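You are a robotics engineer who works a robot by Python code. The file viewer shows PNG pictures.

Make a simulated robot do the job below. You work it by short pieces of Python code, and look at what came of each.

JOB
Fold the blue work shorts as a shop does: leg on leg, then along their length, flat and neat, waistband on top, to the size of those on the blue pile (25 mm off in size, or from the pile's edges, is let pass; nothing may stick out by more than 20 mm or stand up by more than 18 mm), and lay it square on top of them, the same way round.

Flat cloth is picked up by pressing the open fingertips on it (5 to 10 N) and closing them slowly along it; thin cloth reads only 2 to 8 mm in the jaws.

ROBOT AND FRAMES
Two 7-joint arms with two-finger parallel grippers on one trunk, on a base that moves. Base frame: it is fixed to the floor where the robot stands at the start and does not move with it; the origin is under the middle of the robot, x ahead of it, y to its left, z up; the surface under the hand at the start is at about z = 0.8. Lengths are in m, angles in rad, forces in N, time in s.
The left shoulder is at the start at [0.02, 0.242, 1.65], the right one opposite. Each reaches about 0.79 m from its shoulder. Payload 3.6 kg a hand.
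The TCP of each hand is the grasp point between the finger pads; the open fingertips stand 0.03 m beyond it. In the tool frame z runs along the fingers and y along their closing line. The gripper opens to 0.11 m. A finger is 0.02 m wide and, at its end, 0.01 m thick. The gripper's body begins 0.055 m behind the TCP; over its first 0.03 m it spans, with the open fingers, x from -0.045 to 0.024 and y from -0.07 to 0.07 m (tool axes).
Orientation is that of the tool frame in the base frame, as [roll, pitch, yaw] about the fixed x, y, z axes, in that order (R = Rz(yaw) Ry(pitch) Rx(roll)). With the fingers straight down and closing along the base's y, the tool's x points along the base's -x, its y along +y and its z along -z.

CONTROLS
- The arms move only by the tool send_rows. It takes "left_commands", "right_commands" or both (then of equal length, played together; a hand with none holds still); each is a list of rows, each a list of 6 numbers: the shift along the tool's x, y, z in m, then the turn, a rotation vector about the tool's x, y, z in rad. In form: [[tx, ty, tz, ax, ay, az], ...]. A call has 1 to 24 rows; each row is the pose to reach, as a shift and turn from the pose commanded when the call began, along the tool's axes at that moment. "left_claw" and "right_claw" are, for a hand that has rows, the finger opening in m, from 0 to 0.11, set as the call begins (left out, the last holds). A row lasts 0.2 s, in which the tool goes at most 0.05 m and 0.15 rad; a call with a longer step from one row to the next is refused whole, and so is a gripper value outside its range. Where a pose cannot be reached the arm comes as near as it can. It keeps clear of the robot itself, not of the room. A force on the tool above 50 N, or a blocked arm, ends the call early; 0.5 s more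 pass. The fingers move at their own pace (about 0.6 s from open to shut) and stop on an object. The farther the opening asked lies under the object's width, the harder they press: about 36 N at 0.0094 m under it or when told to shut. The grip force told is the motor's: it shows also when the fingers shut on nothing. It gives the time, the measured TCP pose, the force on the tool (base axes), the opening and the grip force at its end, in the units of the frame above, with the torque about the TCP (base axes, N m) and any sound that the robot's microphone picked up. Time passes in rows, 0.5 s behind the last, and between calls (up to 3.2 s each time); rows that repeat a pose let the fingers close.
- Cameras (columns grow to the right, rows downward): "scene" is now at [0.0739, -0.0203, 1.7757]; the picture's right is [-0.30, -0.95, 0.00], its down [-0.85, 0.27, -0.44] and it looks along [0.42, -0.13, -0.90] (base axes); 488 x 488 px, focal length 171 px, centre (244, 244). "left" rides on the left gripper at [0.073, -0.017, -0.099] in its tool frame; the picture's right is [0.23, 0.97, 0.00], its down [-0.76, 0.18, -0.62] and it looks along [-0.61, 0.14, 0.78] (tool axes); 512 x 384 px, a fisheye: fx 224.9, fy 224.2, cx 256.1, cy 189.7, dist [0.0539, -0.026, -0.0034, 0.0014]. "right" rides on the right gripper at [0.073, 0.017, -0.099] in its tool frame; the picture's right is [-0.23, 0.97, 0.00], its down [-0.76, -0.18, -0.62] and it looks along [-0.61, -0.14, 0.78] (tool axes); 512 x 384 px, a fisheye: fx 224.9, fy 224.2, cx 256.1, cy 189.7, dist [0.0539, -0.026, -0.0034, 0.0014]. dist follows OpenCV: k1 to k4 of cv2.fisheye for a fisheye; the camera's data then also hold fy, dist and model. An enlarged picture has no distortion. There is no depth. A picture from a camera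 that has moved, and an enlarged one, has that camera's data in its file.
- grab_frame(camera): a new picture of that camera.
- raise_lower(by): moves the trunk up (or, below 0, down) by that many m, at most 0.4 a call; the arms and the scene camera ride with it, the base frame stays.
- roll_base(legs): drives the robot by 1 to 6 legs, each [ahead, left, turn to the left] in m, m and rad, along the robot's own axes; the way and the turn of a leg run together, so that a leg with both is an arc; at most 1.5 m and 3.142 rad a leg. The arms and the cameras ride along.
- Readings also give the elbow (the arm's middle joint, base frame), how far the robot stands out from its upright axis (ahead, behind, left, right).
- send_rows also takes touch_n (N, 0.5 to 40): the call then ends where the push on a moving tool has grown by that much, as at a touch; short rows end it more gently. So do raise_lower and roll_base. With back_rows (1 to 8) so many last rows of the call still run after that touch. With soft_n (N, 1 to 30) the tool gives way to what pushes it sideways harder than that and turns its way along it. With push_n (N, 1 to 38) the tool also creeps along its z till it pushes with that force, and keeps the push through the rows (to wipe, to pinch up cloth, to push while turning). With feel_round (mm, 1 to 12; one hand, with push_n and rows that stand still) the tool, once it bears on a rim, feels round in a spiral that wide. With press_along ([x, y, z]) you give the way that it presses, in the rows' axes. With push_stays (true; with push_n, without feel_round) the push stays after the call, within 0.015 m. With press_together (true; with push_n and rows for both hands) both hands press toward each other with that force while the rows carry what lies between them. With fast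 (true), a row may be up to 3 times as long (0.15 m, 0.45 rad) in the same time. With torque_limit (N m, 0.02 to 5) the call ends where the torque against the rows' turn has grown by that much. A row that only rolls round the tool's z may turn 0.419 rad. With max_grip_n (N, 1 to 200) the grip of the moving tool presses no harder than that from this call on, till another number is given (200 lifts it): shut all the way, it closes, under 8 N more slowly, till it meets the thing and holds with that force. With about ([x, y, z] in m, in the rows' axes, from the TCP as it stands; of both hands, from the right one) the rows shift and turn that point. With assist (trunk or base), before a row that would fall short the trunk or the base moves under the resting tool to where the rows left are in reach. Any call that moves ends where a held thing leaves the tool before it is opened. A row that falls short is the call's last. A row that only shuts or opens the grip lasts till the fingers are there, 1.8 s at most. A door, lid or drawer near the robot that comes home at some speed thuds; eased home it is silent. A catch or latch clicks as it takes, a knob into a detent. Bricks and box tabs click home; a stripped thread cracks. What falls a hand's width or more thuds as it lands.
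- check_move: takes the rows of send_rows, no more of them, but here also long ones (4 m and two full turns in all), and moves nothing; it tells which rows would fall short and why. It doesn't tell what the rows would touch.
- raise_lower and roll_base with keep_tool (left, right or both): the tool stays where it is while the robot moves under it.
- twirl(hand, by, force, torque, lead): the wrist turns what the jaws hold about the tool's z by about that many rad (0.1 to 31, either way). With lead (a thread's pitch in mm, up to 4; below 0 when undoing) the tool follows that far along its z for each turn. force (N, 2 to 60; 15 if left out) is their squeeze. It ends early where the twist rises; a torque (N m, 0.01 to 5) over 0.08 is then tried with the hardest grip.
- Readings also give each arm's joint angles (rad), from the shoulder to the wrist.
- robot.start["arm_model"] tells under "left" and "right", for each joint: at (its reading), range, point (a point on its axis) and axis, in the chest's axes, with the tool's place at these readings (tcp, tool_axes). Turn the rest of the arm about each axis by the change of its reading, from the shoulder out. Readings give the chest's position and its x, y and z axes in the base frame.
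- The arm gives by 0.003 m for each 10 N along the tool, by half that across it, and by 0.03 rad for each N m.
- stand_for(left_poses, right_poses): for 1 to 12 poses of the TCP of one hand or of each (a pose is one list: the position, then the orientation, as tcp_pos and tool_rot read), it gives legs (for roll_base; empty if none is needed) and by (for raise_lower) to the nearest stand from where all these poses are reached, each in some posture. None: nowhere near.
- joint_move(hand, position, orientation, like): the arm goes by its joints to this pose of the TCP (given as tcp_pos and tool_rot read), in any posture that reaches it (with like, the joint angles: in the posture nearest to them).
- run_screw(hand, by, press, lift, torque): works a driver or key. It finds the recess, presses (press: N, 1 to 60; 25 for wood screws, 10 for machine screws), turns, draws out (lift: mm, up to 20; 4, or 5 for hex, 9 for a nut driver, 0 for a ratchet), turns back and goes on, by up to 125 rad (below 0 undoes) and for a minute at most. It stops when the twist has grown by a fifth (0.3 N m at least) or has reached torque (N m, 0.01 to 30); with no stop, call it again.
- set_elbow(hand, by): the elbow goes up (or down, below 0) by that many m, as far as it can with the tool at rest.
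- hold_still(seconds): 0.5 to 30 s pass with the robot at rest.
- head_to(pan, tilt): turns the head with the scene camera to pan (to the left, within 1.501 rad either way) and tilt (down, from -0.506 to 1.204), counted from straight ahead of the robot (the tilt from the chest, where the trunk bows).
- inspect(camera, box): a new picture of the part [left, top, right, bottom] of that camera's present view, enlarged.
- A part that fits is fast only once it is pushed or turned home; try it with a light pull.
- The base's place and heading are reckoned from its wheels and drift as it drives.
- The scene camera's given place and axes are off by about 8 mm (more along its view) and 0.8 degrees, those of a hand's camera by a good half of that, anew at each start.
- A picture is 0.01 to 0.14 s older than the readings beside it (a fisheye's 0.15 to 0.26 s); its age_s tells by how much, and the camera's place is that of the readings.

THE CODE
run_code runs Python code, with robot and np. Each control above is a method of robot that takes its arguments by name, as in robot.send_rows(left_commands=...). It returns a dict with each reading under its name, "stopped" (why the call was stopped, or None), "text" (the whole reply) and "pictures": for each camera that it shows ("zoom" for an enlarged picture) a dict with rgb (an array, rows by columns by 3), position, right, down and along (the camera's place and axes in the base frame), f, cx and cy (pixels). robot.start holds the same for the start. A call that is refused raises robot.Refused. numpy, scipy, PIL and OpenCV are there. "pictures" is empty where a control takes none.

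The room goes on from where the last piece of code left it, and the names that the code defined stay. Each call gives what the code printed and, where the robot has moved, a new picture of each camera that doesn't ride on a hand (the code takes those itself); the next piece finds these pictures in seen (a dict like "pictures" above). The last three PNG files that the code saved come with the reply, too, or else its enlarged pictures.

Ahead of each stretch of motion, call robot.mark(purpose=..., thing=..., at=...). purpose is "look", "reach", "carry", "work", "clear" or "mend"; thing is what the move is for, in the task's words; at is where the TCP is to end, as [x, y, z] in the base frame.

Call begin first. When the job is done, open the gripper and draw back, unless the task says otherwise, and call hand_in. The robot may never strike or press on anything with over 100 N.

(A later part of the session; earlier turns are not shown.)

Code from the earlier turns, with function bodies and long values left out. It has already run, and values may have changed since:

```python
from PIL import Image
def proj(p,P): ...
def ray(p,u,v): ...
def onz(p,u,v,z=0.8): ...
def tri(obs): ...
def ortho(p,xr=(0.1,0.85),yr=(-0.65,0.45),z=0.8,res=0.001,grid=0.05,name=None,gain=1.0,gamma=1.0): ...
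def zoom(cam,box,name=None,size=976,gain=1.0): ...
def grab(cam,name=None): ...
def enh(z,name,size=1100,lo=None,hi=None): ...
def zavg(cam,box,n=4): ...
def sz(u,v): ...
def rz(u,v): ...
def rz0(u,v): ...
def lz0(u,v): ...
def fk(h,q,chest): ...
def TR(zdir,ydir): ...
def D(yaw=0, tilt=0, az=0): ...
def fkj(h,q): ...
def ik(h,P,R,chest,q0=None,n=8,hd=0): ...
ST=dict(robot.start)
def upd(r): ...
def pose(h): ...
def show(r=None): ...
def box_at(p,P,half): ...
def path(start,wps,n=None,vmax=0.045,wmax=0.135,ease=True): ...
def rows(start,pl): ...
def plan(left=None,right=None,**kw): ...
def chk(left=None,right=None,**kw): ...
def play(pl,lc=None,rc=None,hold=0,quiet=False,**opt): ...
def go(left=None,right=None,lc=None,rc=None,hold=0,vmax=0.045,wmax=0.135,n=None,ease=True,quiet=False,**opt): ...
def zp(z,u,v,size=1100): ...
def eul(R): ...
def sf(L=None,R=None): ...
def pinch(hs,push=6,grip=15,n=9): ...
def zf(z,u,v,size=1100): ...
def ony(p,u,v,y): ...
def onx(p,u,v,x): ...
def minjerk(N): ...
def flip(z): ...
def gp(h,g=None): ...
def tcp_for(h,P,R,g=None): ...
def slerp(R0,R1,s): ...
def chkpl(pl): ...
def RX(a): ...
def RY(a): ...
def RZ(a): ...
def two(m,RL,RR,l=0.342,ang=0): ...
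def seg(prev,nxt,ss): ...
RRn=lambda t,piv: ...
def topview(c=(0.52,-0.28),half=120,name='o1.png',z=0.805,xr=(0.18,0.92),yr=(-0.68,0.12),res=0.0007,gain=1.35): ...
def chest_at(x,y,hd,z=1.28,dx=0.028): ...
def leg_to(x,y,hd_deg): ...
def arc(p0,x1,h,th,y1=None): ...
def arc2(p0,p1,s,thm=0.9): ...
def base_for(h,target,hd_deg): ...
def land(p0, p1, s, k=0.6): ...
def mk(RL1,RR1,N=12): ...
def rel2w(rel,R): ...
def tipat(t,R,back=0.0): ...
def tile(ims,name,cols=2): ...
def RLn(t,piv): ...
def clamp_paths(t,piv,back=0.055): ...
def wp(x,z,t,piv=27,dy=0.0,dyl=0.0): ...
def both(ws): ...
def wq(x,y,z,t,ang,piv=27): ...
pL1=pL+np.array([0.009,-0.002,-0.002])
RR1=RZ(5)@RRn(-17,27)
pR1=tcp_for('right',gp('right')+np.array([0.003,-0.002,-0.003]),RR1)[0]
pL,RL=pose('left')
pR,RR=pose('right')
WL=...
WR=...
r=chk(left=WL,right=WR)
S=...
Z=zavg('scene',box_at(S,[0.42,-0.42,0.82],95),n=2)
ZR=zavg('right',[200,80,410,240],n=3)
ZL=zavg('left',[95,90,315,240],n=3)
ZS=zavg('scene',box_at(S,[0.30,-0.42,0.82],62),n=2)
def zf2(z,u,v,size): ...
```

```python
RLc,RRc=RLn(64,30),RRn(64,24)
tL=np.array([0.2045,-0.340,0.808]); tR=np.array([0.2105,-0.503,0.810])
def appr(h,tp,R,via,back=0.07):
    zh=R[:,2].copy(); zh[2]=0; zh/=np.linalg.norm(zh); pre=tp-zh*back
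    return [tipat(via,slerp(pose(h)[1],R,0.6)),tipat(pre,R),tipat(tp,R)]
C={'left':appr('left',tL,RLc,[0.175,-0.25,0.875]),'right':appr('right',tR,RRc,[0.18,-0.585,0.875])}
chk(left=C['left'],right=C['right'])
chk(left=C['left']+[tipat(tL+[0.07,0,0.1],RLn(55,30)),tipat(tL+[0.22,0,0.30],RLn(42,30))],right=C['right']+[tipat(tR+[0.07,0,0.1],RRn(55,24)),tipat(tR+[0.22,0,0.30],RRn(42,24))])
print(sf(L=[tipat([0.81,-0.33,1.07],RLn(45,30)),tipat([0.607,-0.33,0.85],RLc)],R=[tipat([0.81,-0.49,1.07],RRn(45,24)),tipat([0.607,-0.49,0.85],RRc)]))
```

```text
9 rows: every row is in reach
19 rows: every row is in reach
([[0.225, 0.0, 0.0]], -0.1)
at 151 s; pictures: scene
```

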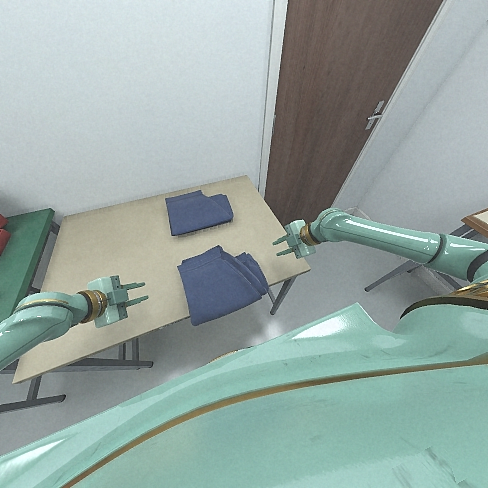

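```python
robot.mark(purpose='reach',thing='fold of the folded blue work shorts',at=[float(v) for v in C['right'][-1][0]])
go(left=C['left'][:2],right=C['right'][:2],lc=0.084,rc=0.088,vmax=0.035)
L9=grab('left'); R9=grab('right')
tile([Image.fromarray(p['rgb'][30:280,110:410]).resize((690,575),Image.LANCZOS) for p in (L9,R9)],'z2.png')
S=grab('scene'); Z=zavg('scene',box_at(S,[0.24,-0.42,0.81],62),n=2); enh(Z,'z1.png')
for h in ['left','right']:
    p,R=C[h][-1]; g=ST[h+'_finger_gap']
    print(h,[ (p+R@np.array([sx*0.01,sy*g/2,0.03])).round(3).tolist() for sx in(-1,1) for sy in (-1,1)])
```

```text
>> ["left joints allow a turn about the tool's z of: [3.665, -2.618]", "right joints allow a turn about the tool's z of: [5.76, -2.793]"]
stopped: None
left [ 0.1211 -0.2864  0.8191] z [ 0.78 -0.5  -0.38] y [0.44 0.   0.9 ] F [-3.2, 2.6, -0.6] gap 0.0836 grip 0.1 q [-0.46  0.56 -0.78  1.93 -1.46 -0.41  0.45] el [-0.17  0.02  1.03]
right [ 0.1229 -0.547   0.8216] z [ 0.82  0.41 -0.4 ] y [-0.44 -0.01 -0.9 ] F [0.3, 0.0, -0.6] gap 0.0878 grip 0.2 q [-0.74  0.4  -0.28  1.98 -0.3   0.09 -1.07] el [-0.25 -0.73  1.06]
t 153.0 base [-0.1025, -0.3717, -0.021] chest [-0.0727, -0.3738, 1.2777] [0.9968, -0.0156, -0.0785]
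left [[0.182, -0.349, 0.773], [0.218, -0.349, 0.848], [0.191, -0.331, 0.768], [0.227, -0.331, 0.843]]
right [[0.226, -0.494, 0.851], [0.188, -0.494, 0.772], [0.233, -0.512, 0.848], [0.195, -0.512, 0.769]]
at 153 s; pictures: scene, z2.png, z1.png
```

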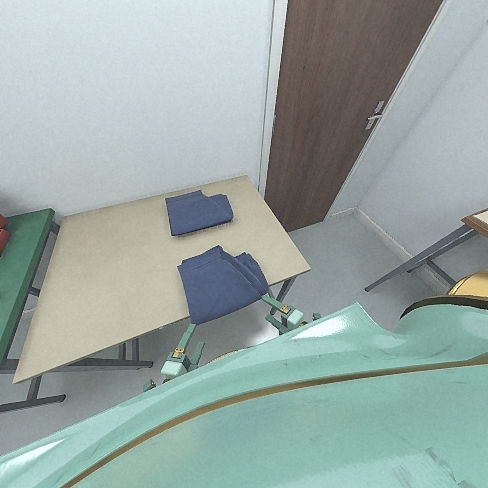

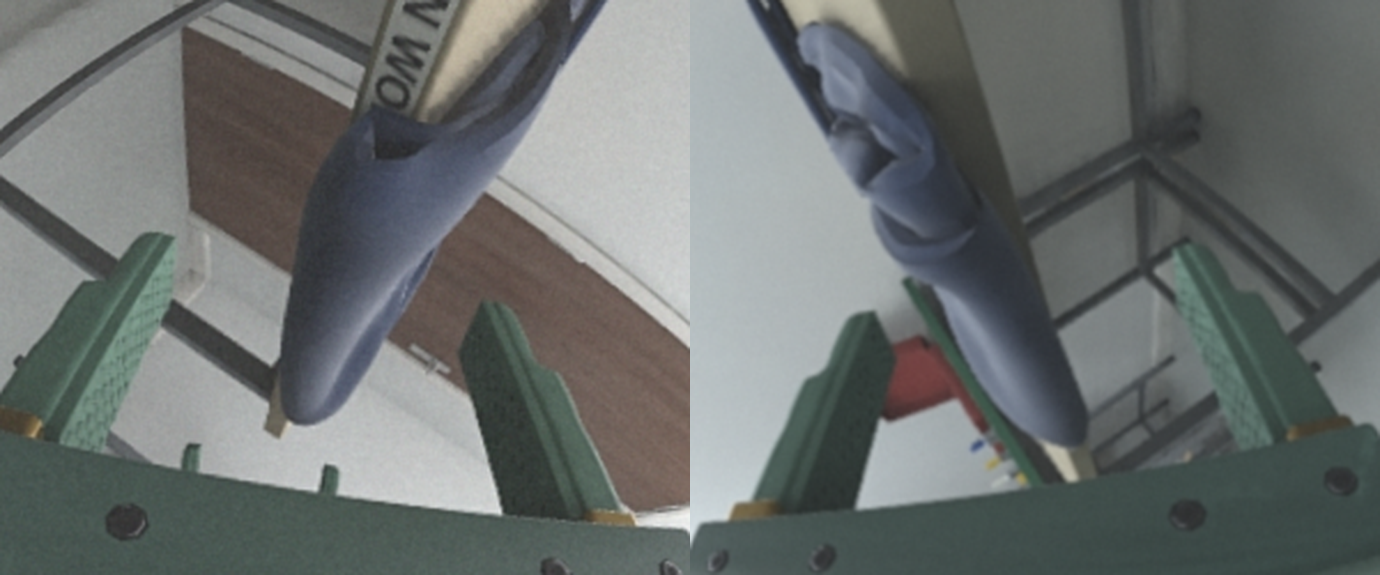

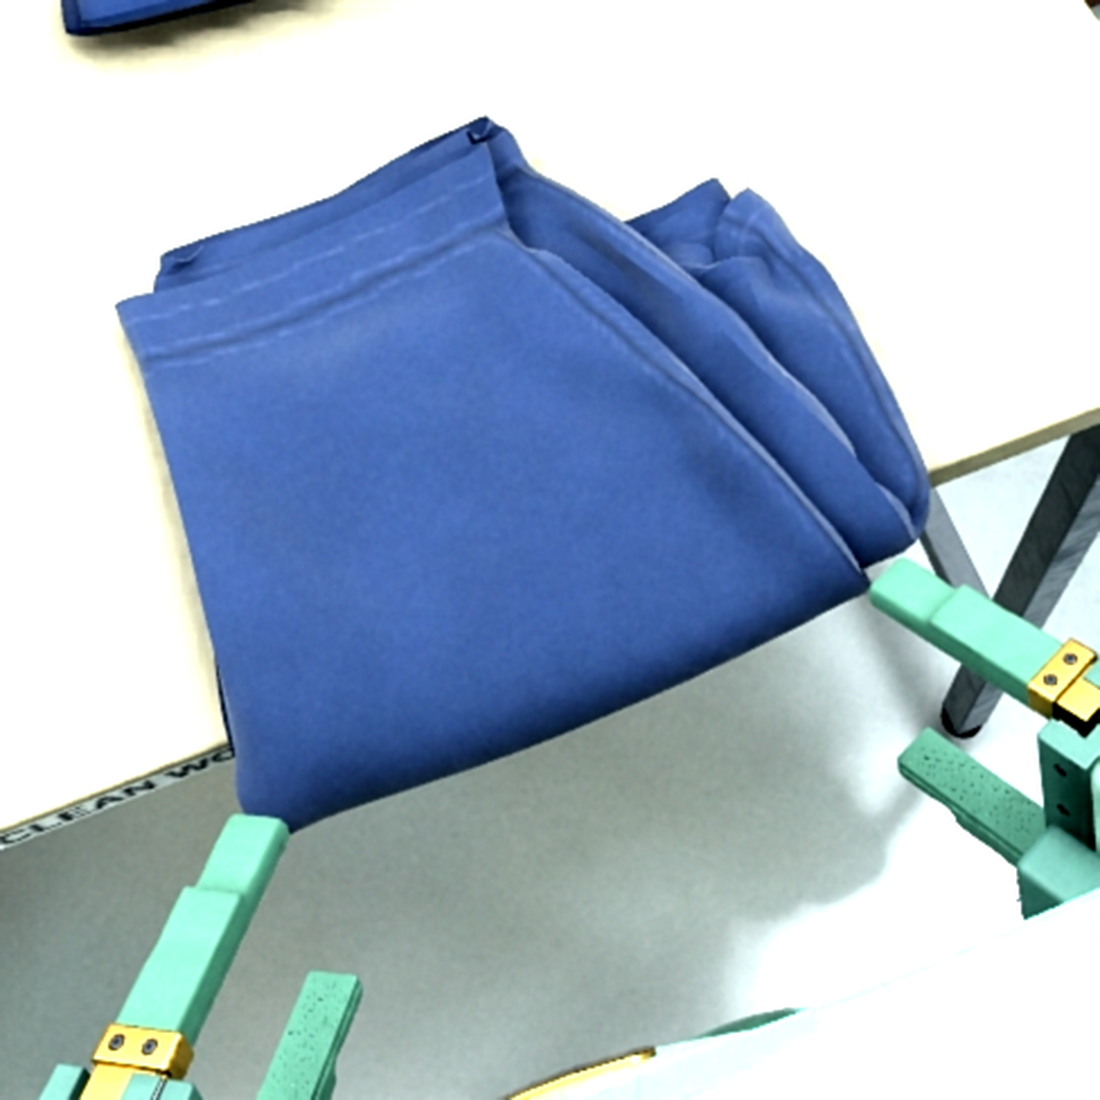

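```python
go(left=C['left'][2:],right=C['right'][2:],vmax=0.014,quiet=True)
r=upd(robot.send_rows(left_commands=[[0]*6]*9,right_commands=[[0]*6]*9,left_claw=0.0,right_claw=0.0,max_grip_n=30)); show(r)
L10=grab('left'); R10=grab('right')
tile([Image.fromarray(p['rgb'][30:280,110:410]).resize((690,575),Image.LANCZOS) for p in (L10,R10)],'z2.png')
S=grab('scene'); Z=zavg('scene',box_at(S,[0.27,-0.42,0.81],62),n=2); enh(Z,'z1.png')
ortho(Z,xr=(0.12,0.5),yr=(-0.64,-0.2),z=0.815,res=0.0005,gain=1.3,name='o1.png')
```

```text
>> ["left joints allow a turn about the tool's z of: [4.363, -5.411]", "right joints allow a turn about the tool's z of: [4.363, -4.363]"]
stopped: None
left [ 0.1797 -0.3251  0.8194] z [ 0.78 -0.5  -0.38] y [ 0.44 -0.    0.9 ] F [-6.0, 1.5, 0.1] gap 0.0129 grip 27.8 q [-0.28  0.45 -0.83  1.86 -1.05 -0.41  0.06] el [-0.13 -0.01  1.  ]
right [ 0.1863 -0.5157  0.8232] z [ 0.83  0.4  -0.39] y [-0.43  0.01 -0.9 ] F [0.1, 0.4, 3.0] gap 0.0088 grip 26.0 q [-0.52  0.36 -0.39  1.94 -0.25 -0.1  -1.  ] el [-0.2  -0.71  1.02]
t 158.6 base [-0.1025, -0.3717, -0.021] chest [-0.0735, -0.3738, 1.2779] [0.9969, -0.0157, -0.0777]
at 159 s; pictures: scene, z2.png, z1.png, o1.png
```

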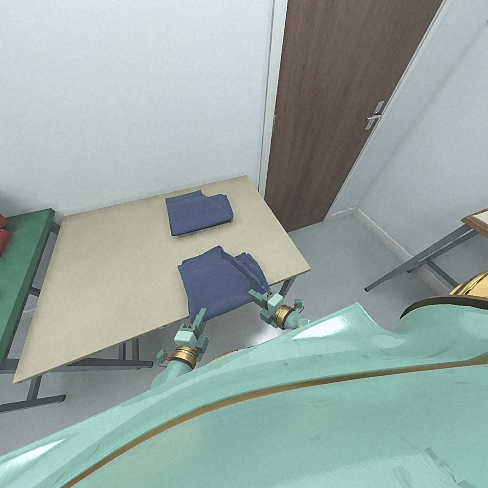

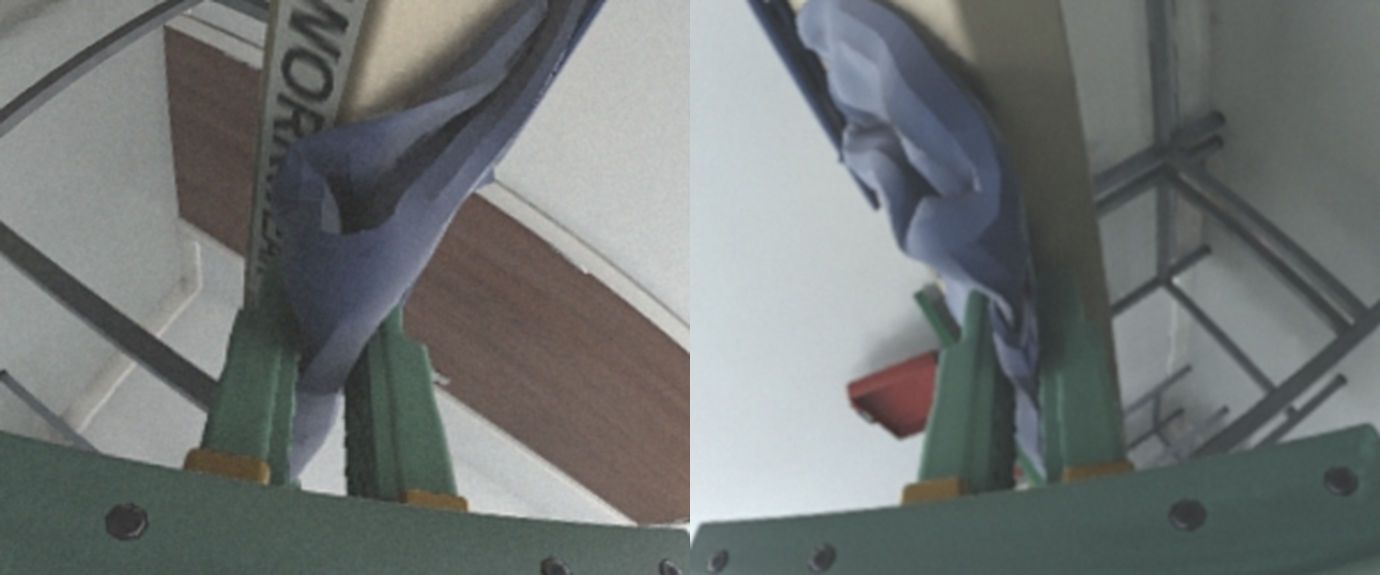

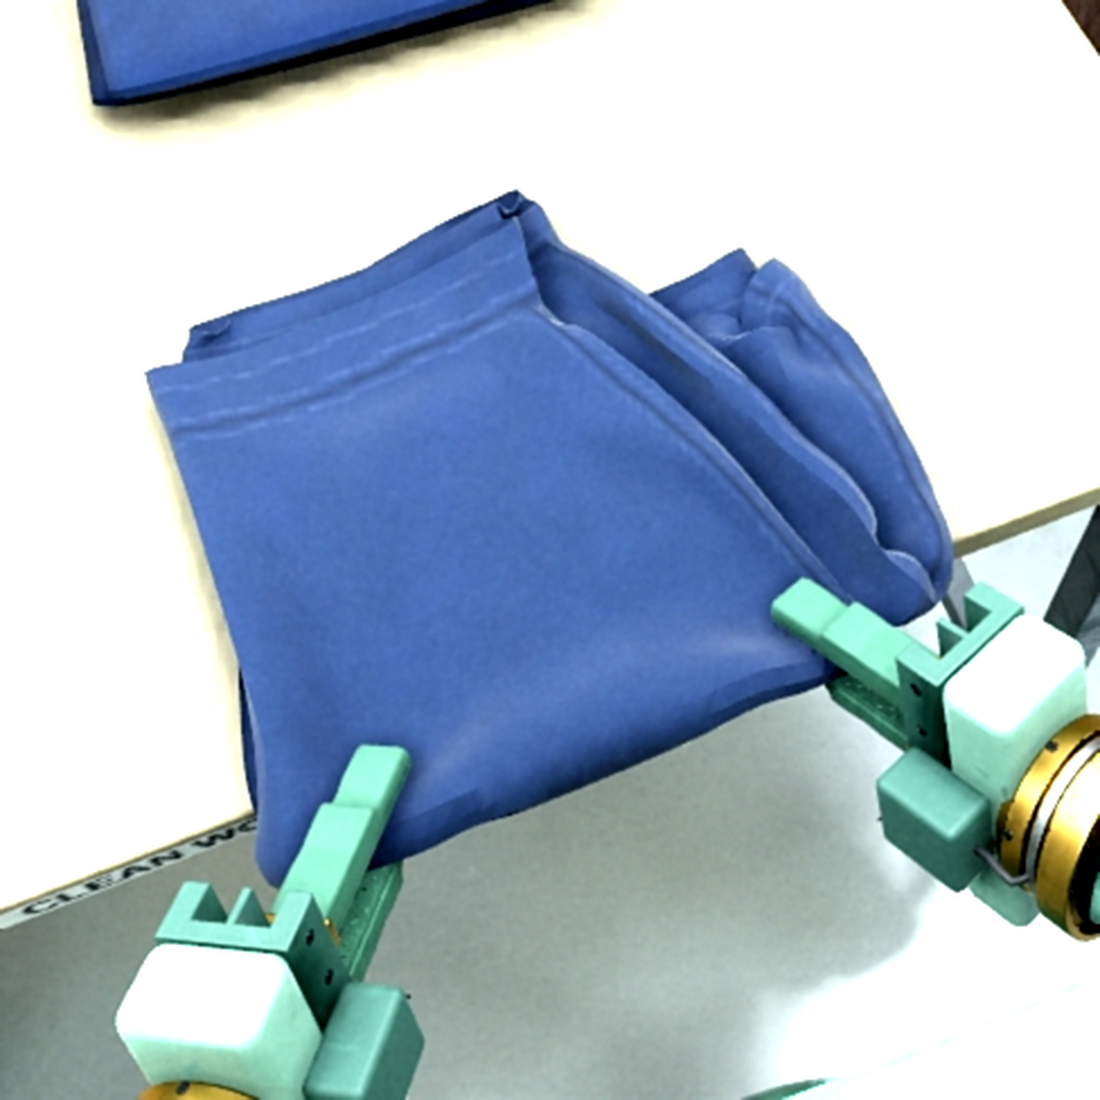

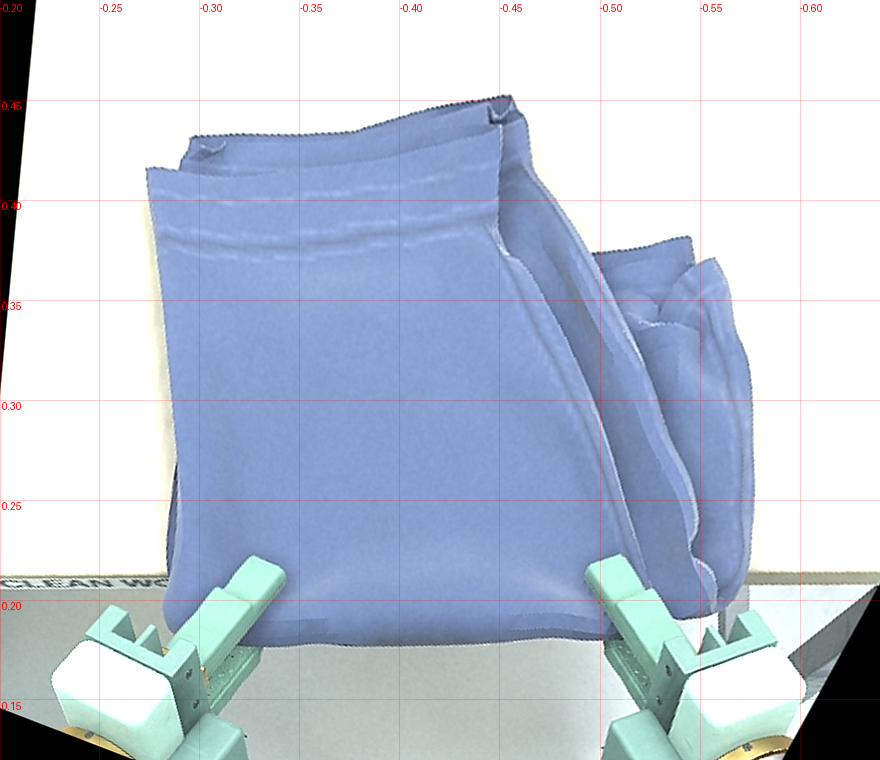

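```python
a0,b0=gp('left'),gp('right'); print(a0,b0); off=b0-a0; off[2]=0.001
def wc(x,y,z,t,ang):
    Q=RZ(ang); a=np.array([x,y,z]); return tcp_for('left',a,Q@RLn(t,30)),tcp_for('right',a+Q@off,Q@RRn(t,24))
Wb=both([wc(0.203,-0.340,0.835,62,0),wc(0.26,-0.340,0.92,50,0),wc(0.37,-0.339,1.04,38,-1),wc(0.43,-0.337,1.115,35,-2)])
r=chk(**Wb)
if 'every row' in r['text']:
    robot.mark(purpose='carry',thing='folded blue work shorts to the blue pile',at=[0.58,-0.51,0.86])
    go(**Wb,vmax=0.022)
    S=grab('scene'); Z=zavg('scene',box_at(S,[0.45,-0.42,0.98],70),n=2); enh(Z,'z1.png')
    L9=grab('left','l.png'); R9=grab('right','r.png')
```

```text
[ 0.20300866 -0.34013664  0.80797172] [ 0.21106972 -0.50361281  0.8113526 ]
10 rows: every row is in reach
  >> ["left joints allow a turn about the tool's z of: [2.793, -3.316]", "right joints allow a turn about the tool's z of: [3.142, -2.793]"]
stopped: None
left [ 0.4169 -0.3218  1.1371] z [ 0.48 -0.51 -0.71] y [ 0.82 -0.03  0.58] F [-1.5, 0.9, -3.2] gap 0.0123 grip 24.9 q [ 0.97  0.43 -0.72  1.95  1.42 -1.74 -0.19] el [ 0.19 -0.02  1.11]
right [ 0.4171 -0.5108  1.1364] z [ 0.54  0.39 -0.75] y [-0.82  0.02 -0.57] F [-0.3, 0.5, -1.3] gap 0.0077 grip 28.5 q [ 0.84  0.42 -0.48  2.    1.48 -2.03 -0.19] el [ 0.16 -0.73  1.09]
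t 163.1 base [-0.1025, -0.3717, -0.021] chest [-0.0727, -0.3736, 1.2782] [0.9968, -0.0157, -0.0784]
at 164 s; pictures: scene, z1.png, l.png, r.png
```

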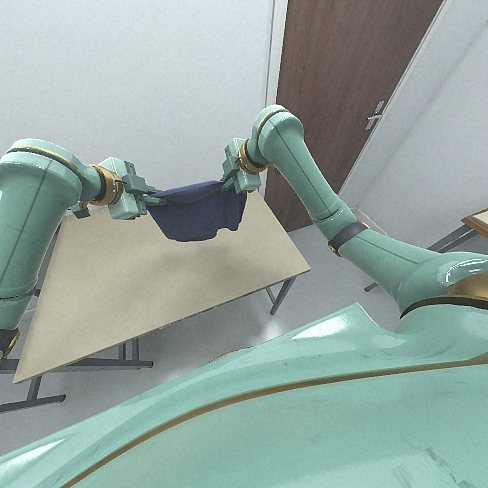

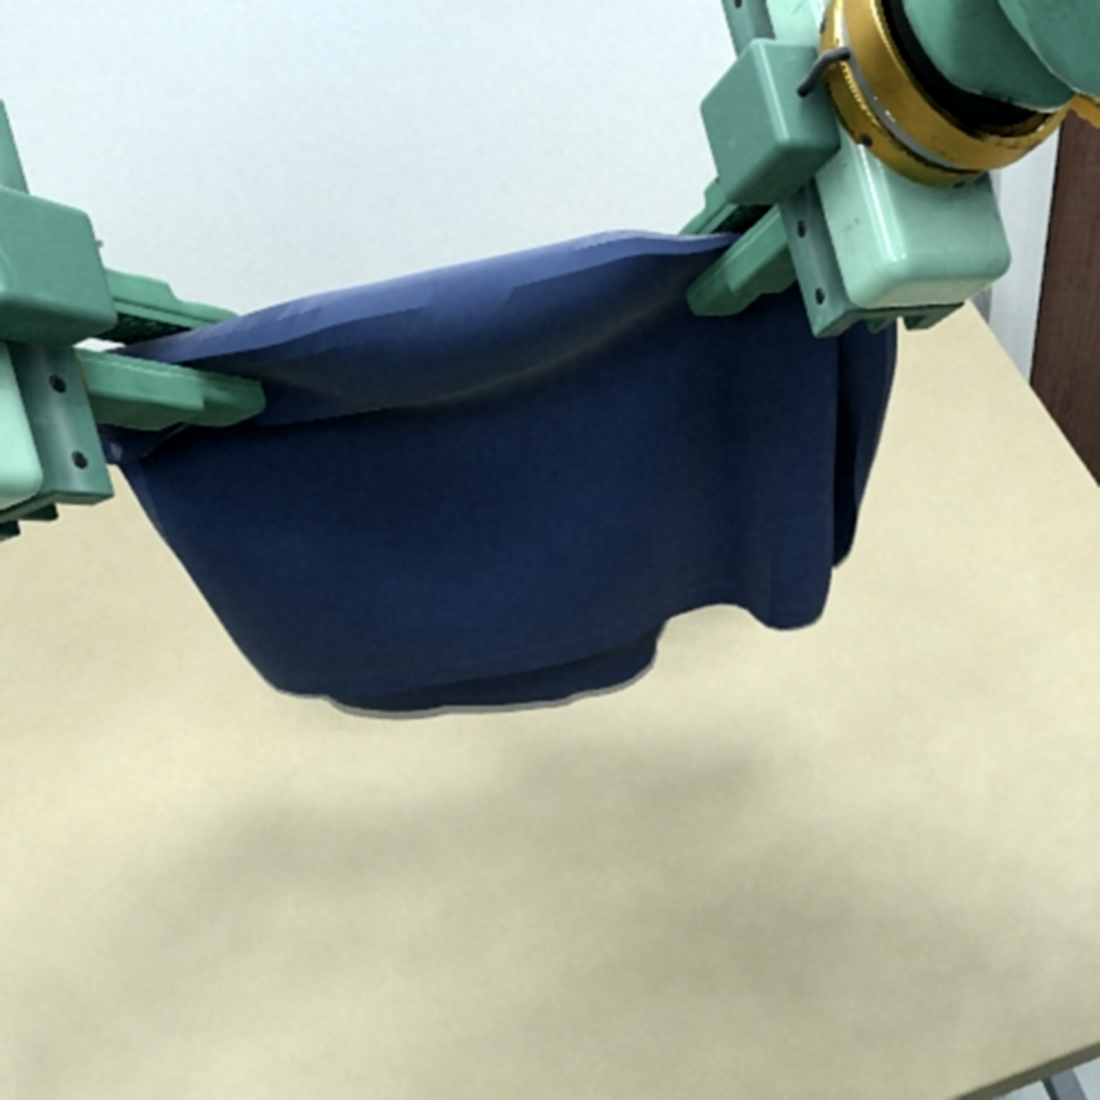

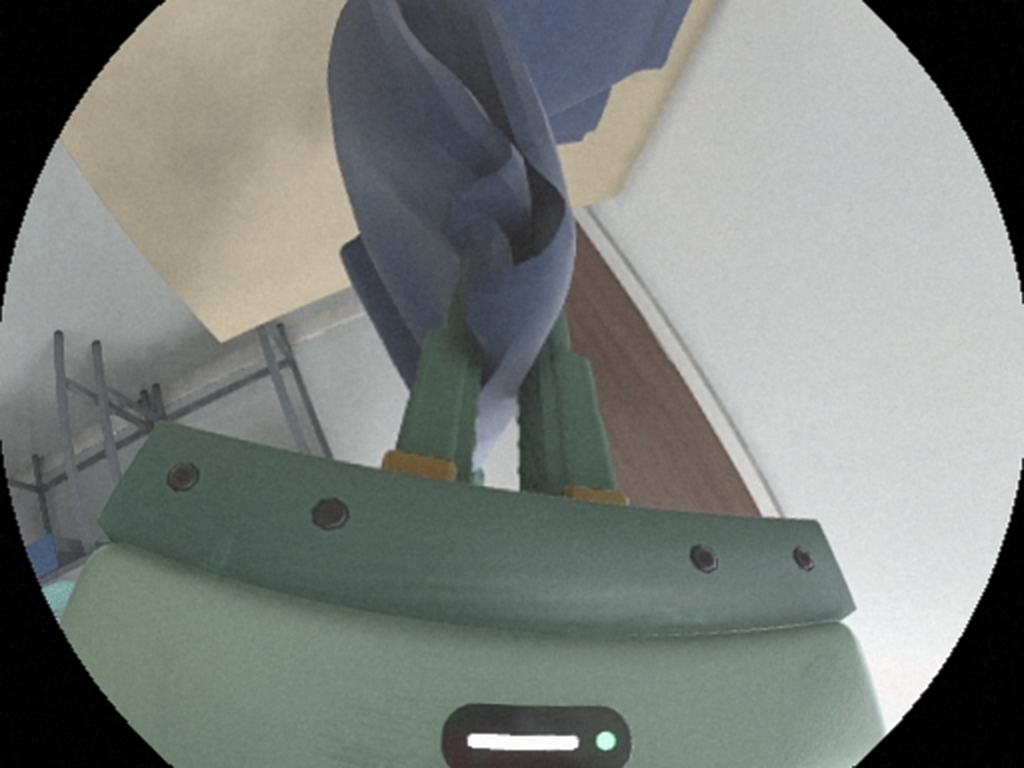

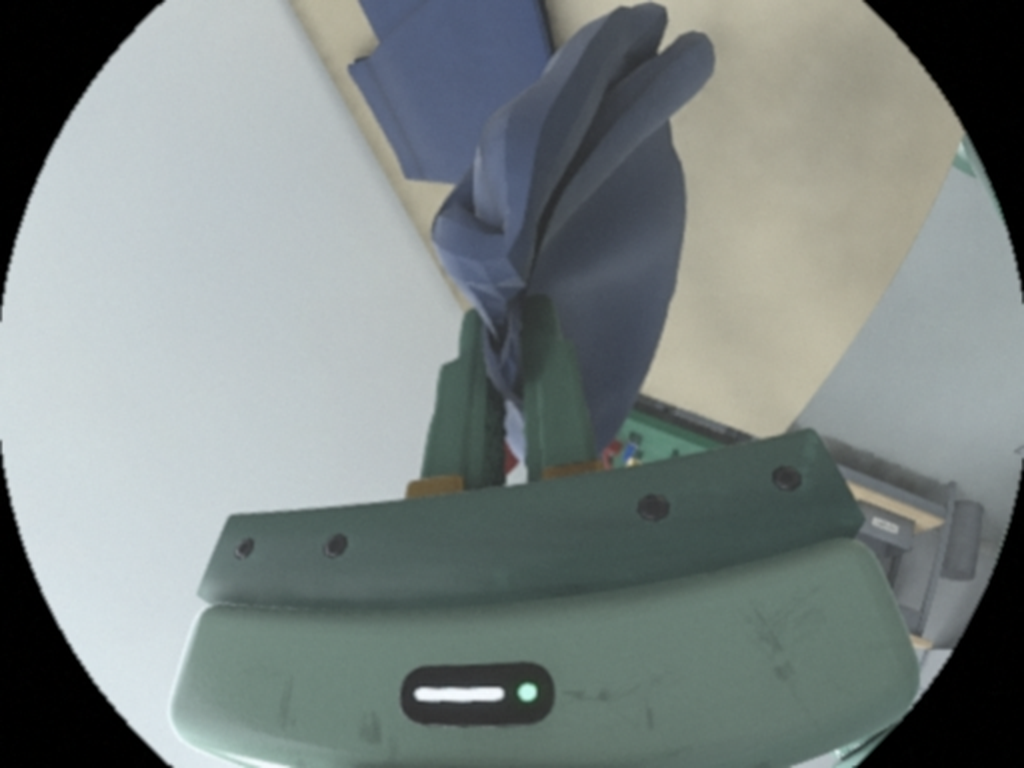

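```python
r=upd(robot.roll_base(legs=[leg_to(0.09,-0.385,-1.2)])); show(r); print(gp('left'),gp('right'))
```

```text
stopped: None
left [ 0.6129 -0.3351  1.1364] z [ 0.48 -0.51 -0.71] y [ 0.82 -0.03  0.58] F [-1.3, 1.4, -2.9] gap 0.0123 grip 24.8 q [ 0.97  0.43 -0.72  1.95  1.42 -1.74 -0.19] el [ 0.39 -0.04  1.11]
right [ 0.6133 -0.524   1.1359] z [ 0.54  0.39 -0.75] y [-0.82  0.02 -0.57] F [0.0, 0.6, -1.2] gap 0.0077 grip 28.6 q [ 0.84  0.42 -0.48  2.    1.48 -2.03 -0.19] el [ 0.36 -0.75  1.09]
t 167.0 base [0.0944, -0.3909, -0.019] chest [0.1235, -0.3868, 1.2783] [0.9967, -0.0158, -0.0792]
[ 0.62733663 -0.35049891  1.11508199] [ 0.6293608  -0.51233631  1.11340536]
at 167 s; pictures: scene
```

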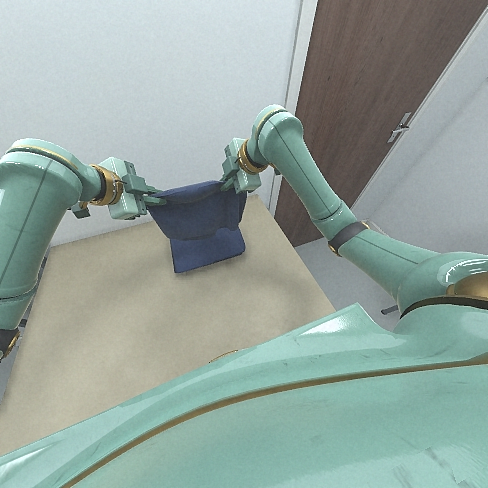

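```python
S=grab('scene'); Z=zoom('scene',box_at(S,[0.64,-0.43,0.96],70)); enh(Z,'z1.png')
L9=grab('left','l.png'); R9=grab('right','r.png')
```

```text
at 168 s; pictures: z1.png, l.png, r.png
```

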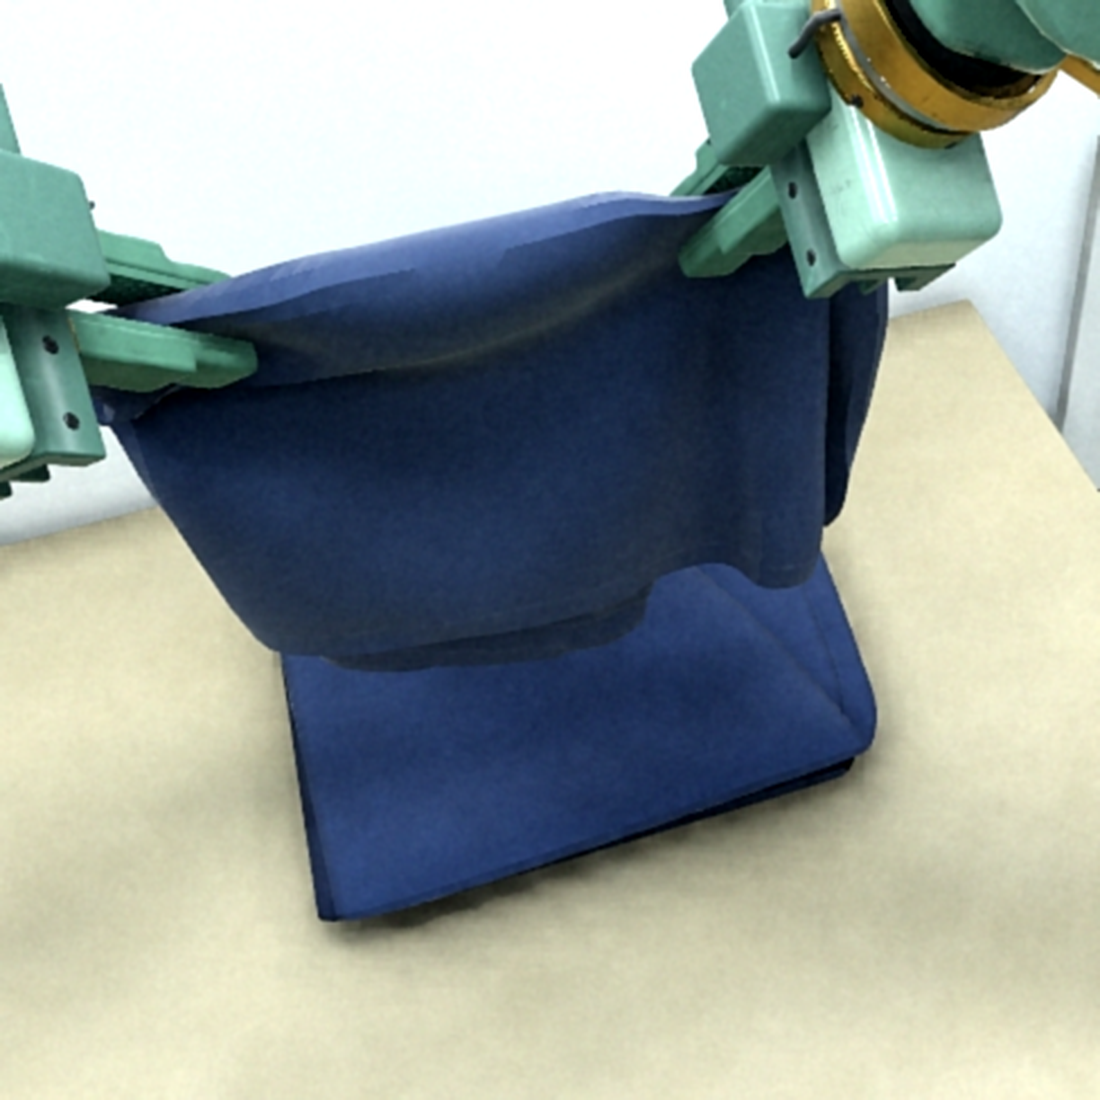

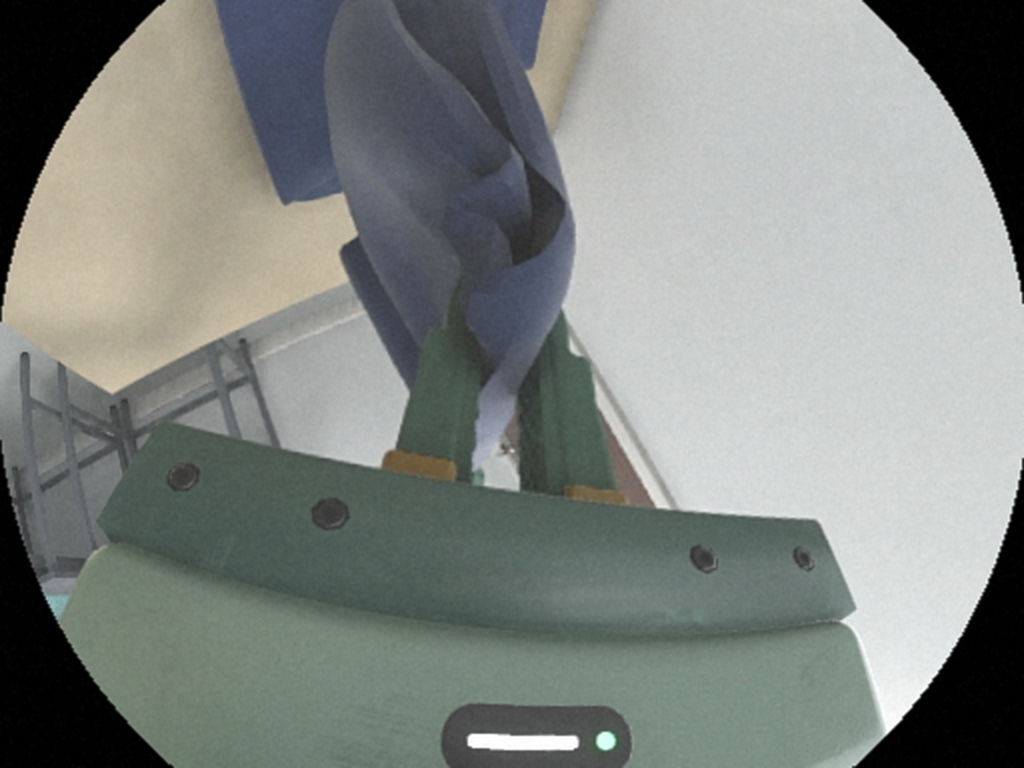

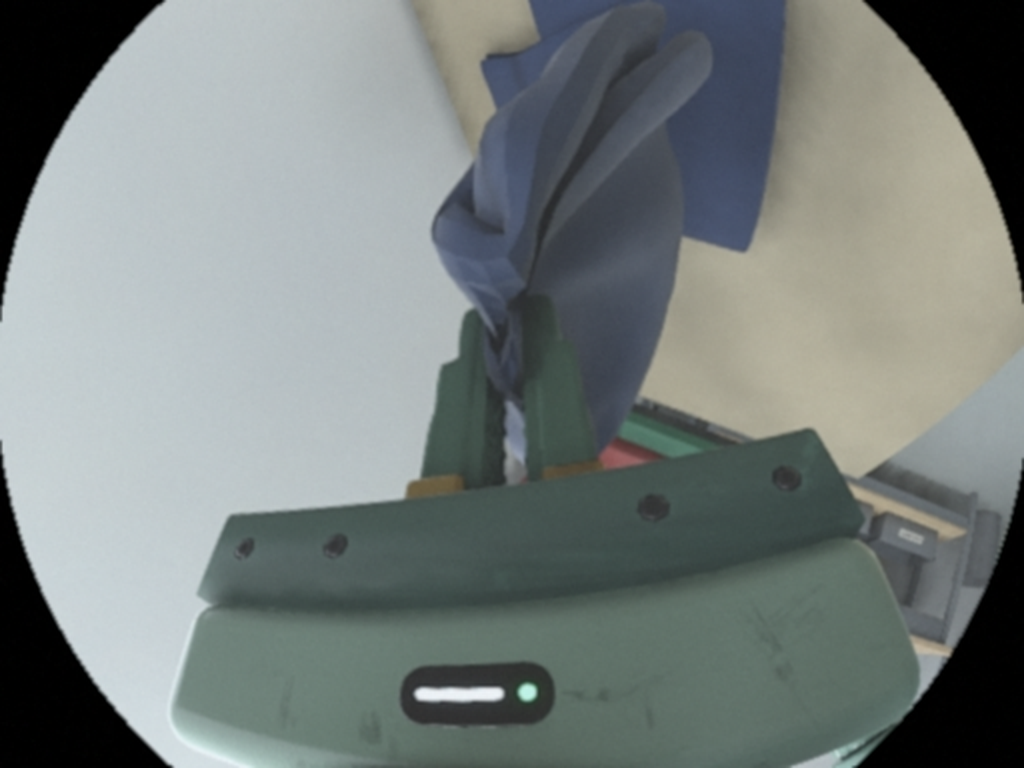

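```python
Z=zavg('scene',box_at(S,[0.66,-0.43,0.86],70),n=2)
ortho(Z,xr=(0.5,0.95),yr=(-0.64,-0.2),z=0.82,res=0.0005,gain=1.4,name='o1.png')
Zs=zoom('scene',box_at(S,[0.64,-0.43,0.96],70))
for u,v in [(330,662),(400,670),(560,655),(640,615)]:
    print([onx(*zp(Zs,u,v),x).round(3).tolist() for x in (0.63,0.65,0.67)])
for u,v in [(275,650),(450,640),(720,563),(785,588),(832,525)]:
    print('hem',[onx(*zp(Zs,u,v),x).round(3).tolist() for x in (0.60,0.62,0.64)])
print('lower leg corner',tri([zp(Zs,800,585),(R9,705/2,45/2)]))
print('upper leg corner',tri([zp(Zs,832,525),(R9,655/2,8/2)]))
print('pile corners L',onz(L9,283/2,203/2,0.82),'R',onz(R9,745/2,250/2,0.82),onz(R9,482/2,60/2,0.822))
```

```text
[[0.63, -0.324, 0.942], [0.65, -0.32, 0.92], [0.67, -0.316, 0.897]]
[[0.63, -0.35, 0.924], [0.65, -0.347, 0.901], [0.67, -0.344, 0.877]]
[[0.63, -0.42, 0.902], [0.65, -0.42, 0.878], [0.67, -0.421, 0.853]]
[[0.63, -0.461, 0.914], [0.65, -0.464, 0.89], [0.67, -0.466, 0.866]]
hem [[0.6, -0.315, 0.992], [0.62, -0.309, 0.97], [0.64, -0.304, 0.948]]
hem [[0.6, -0.378, 0.969], [0.62, -0.376, 0.946], [0.64, -0.374, 0.923]]
hem [[0.6, -0.497, 0.969], [0.62, -0.501, 0.946], [0.64, -0.505, 0.923]]
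hem [[0.6, -0.526, 0.94], [0.62, -0.531, 0.915], [0.64, -0.537, 0.891]]
hem [[0.6, -0.549, 0.973], [0.62, -0.556, 0.95], [0.64, -0.563, 0.927]]
lower leg corner (array([ 0.608277  , -0.53359746,  0.93157836]), [0.0022, 0.0022])
upper leg corner (array([ 0.62974684, -0.55683015,  0.94323497]), [0.0034, 0.0034])
pile corners L [ 0.56309682 -0.56522     0.82      ] R [ 0.57568182 -0.27348916  0.82      ] [ 0.84554031 -0.46022806  0.822     ]
at 168 s; pictures: o1.png
```

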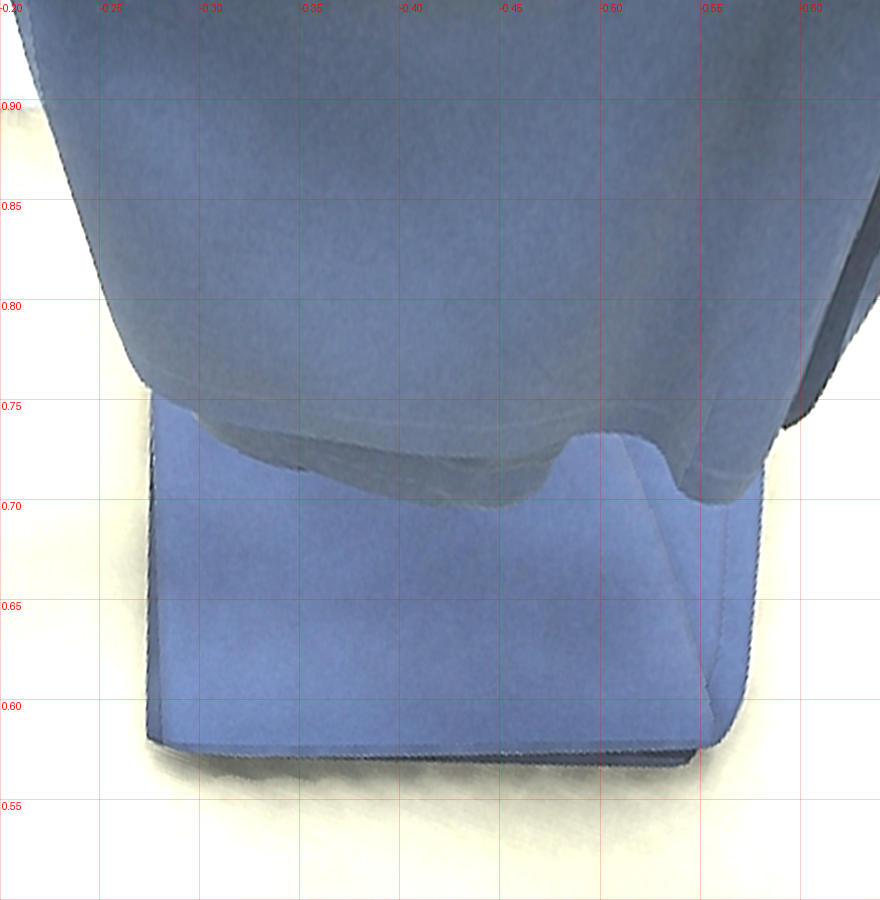

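```python
P0=wc(0.826,-0.343,1.085,52,-2)
Lay=[wc(0.815,-0.341,1.042,54,-2),wc(0.785,-0.337,1.0,57,-2),wc(0.70,-0.332,0.925,62,-2),wc(0.628,-0.331,0.870,64,-2),wc(0.603,-0.331,0.852,64,-2)]
pl0={h:seg(pose(h),P0[i],minjerk(12)) for i,h in enumerate(['left','right'])}
pl1={h:path(P0[i],[w[i] for w in Lay],n=22) for i,h in enumerate(['left','right'])}
chkpl({h:pl0[h]+pl1[h] for h in pl0})
```

```text
left max step 0.03 0.045
right max step 0.03 0.046
every row is in reach
at 168 s; pictures: scene
```

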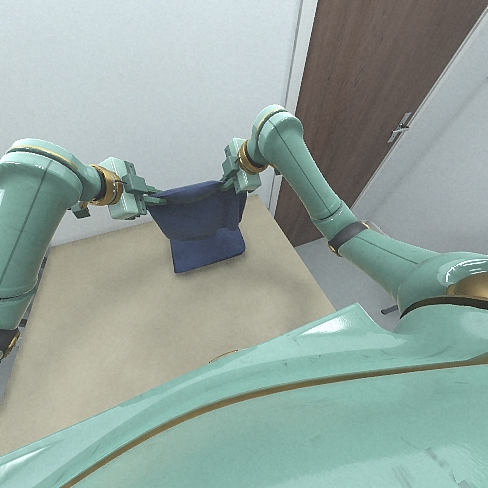

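```python
robot.mark(purpose='carry',thing='folded blue work shorts onto the blue pile',at=[float(v) for v in Lay[-1][1][0]])
r=play({h:pl0[h]+pl1[h][:9] for h in pl0})
print(gp('left'))
S=grab('scene'); Z=zoom('scene',box_at(S,[0.76,-0.43,0.88],48)); enh(Z,'z1.png')
L9=grab('left','l.png'); R9=grab('right','r.png')
```

```text
>> ["left joints allow a turn about the tool's z of: [4.538, -2.443]", "right joints allow a turn about the tool's z of: [1.745, -4.363]"]
stopped: None
left [ 0.7355 -0.3198  0.9871] z [ 0.72 -0.53 -0.45] y [ 0.52 -0.01  0.85] F [-2.3, 0.6, -2.2] gap 0.0123 grip 24.5 q [ 0.71  0.28 -0.65  1.37  0.87 -0.75 -1.18] el [ 0.35 -0.08  1.04]
right [ 0.7361 -0.5103  0.989 ] z [ 0.79  0.38 -0.48] y [-0.52  0.02 -0.85] F [0.2, 1.7, -1.1] gap 0.0077 grip 28.8 q [ 0.64  0.23 -0.49  1.44  0.69 -0.89 -1.1 ] el [ 0.32 -0.69  1.03]
t 172.8 base [0.0942, -0.3909, -0.019] chest [0.1226, -0.3872, 1.2781] [0.9968, -0.0159, -0.0786]
[ 0.75719598 -0.33558651  0.97368097]
at 173 s; pictures: scene, z1.png, l.png, r.png
```

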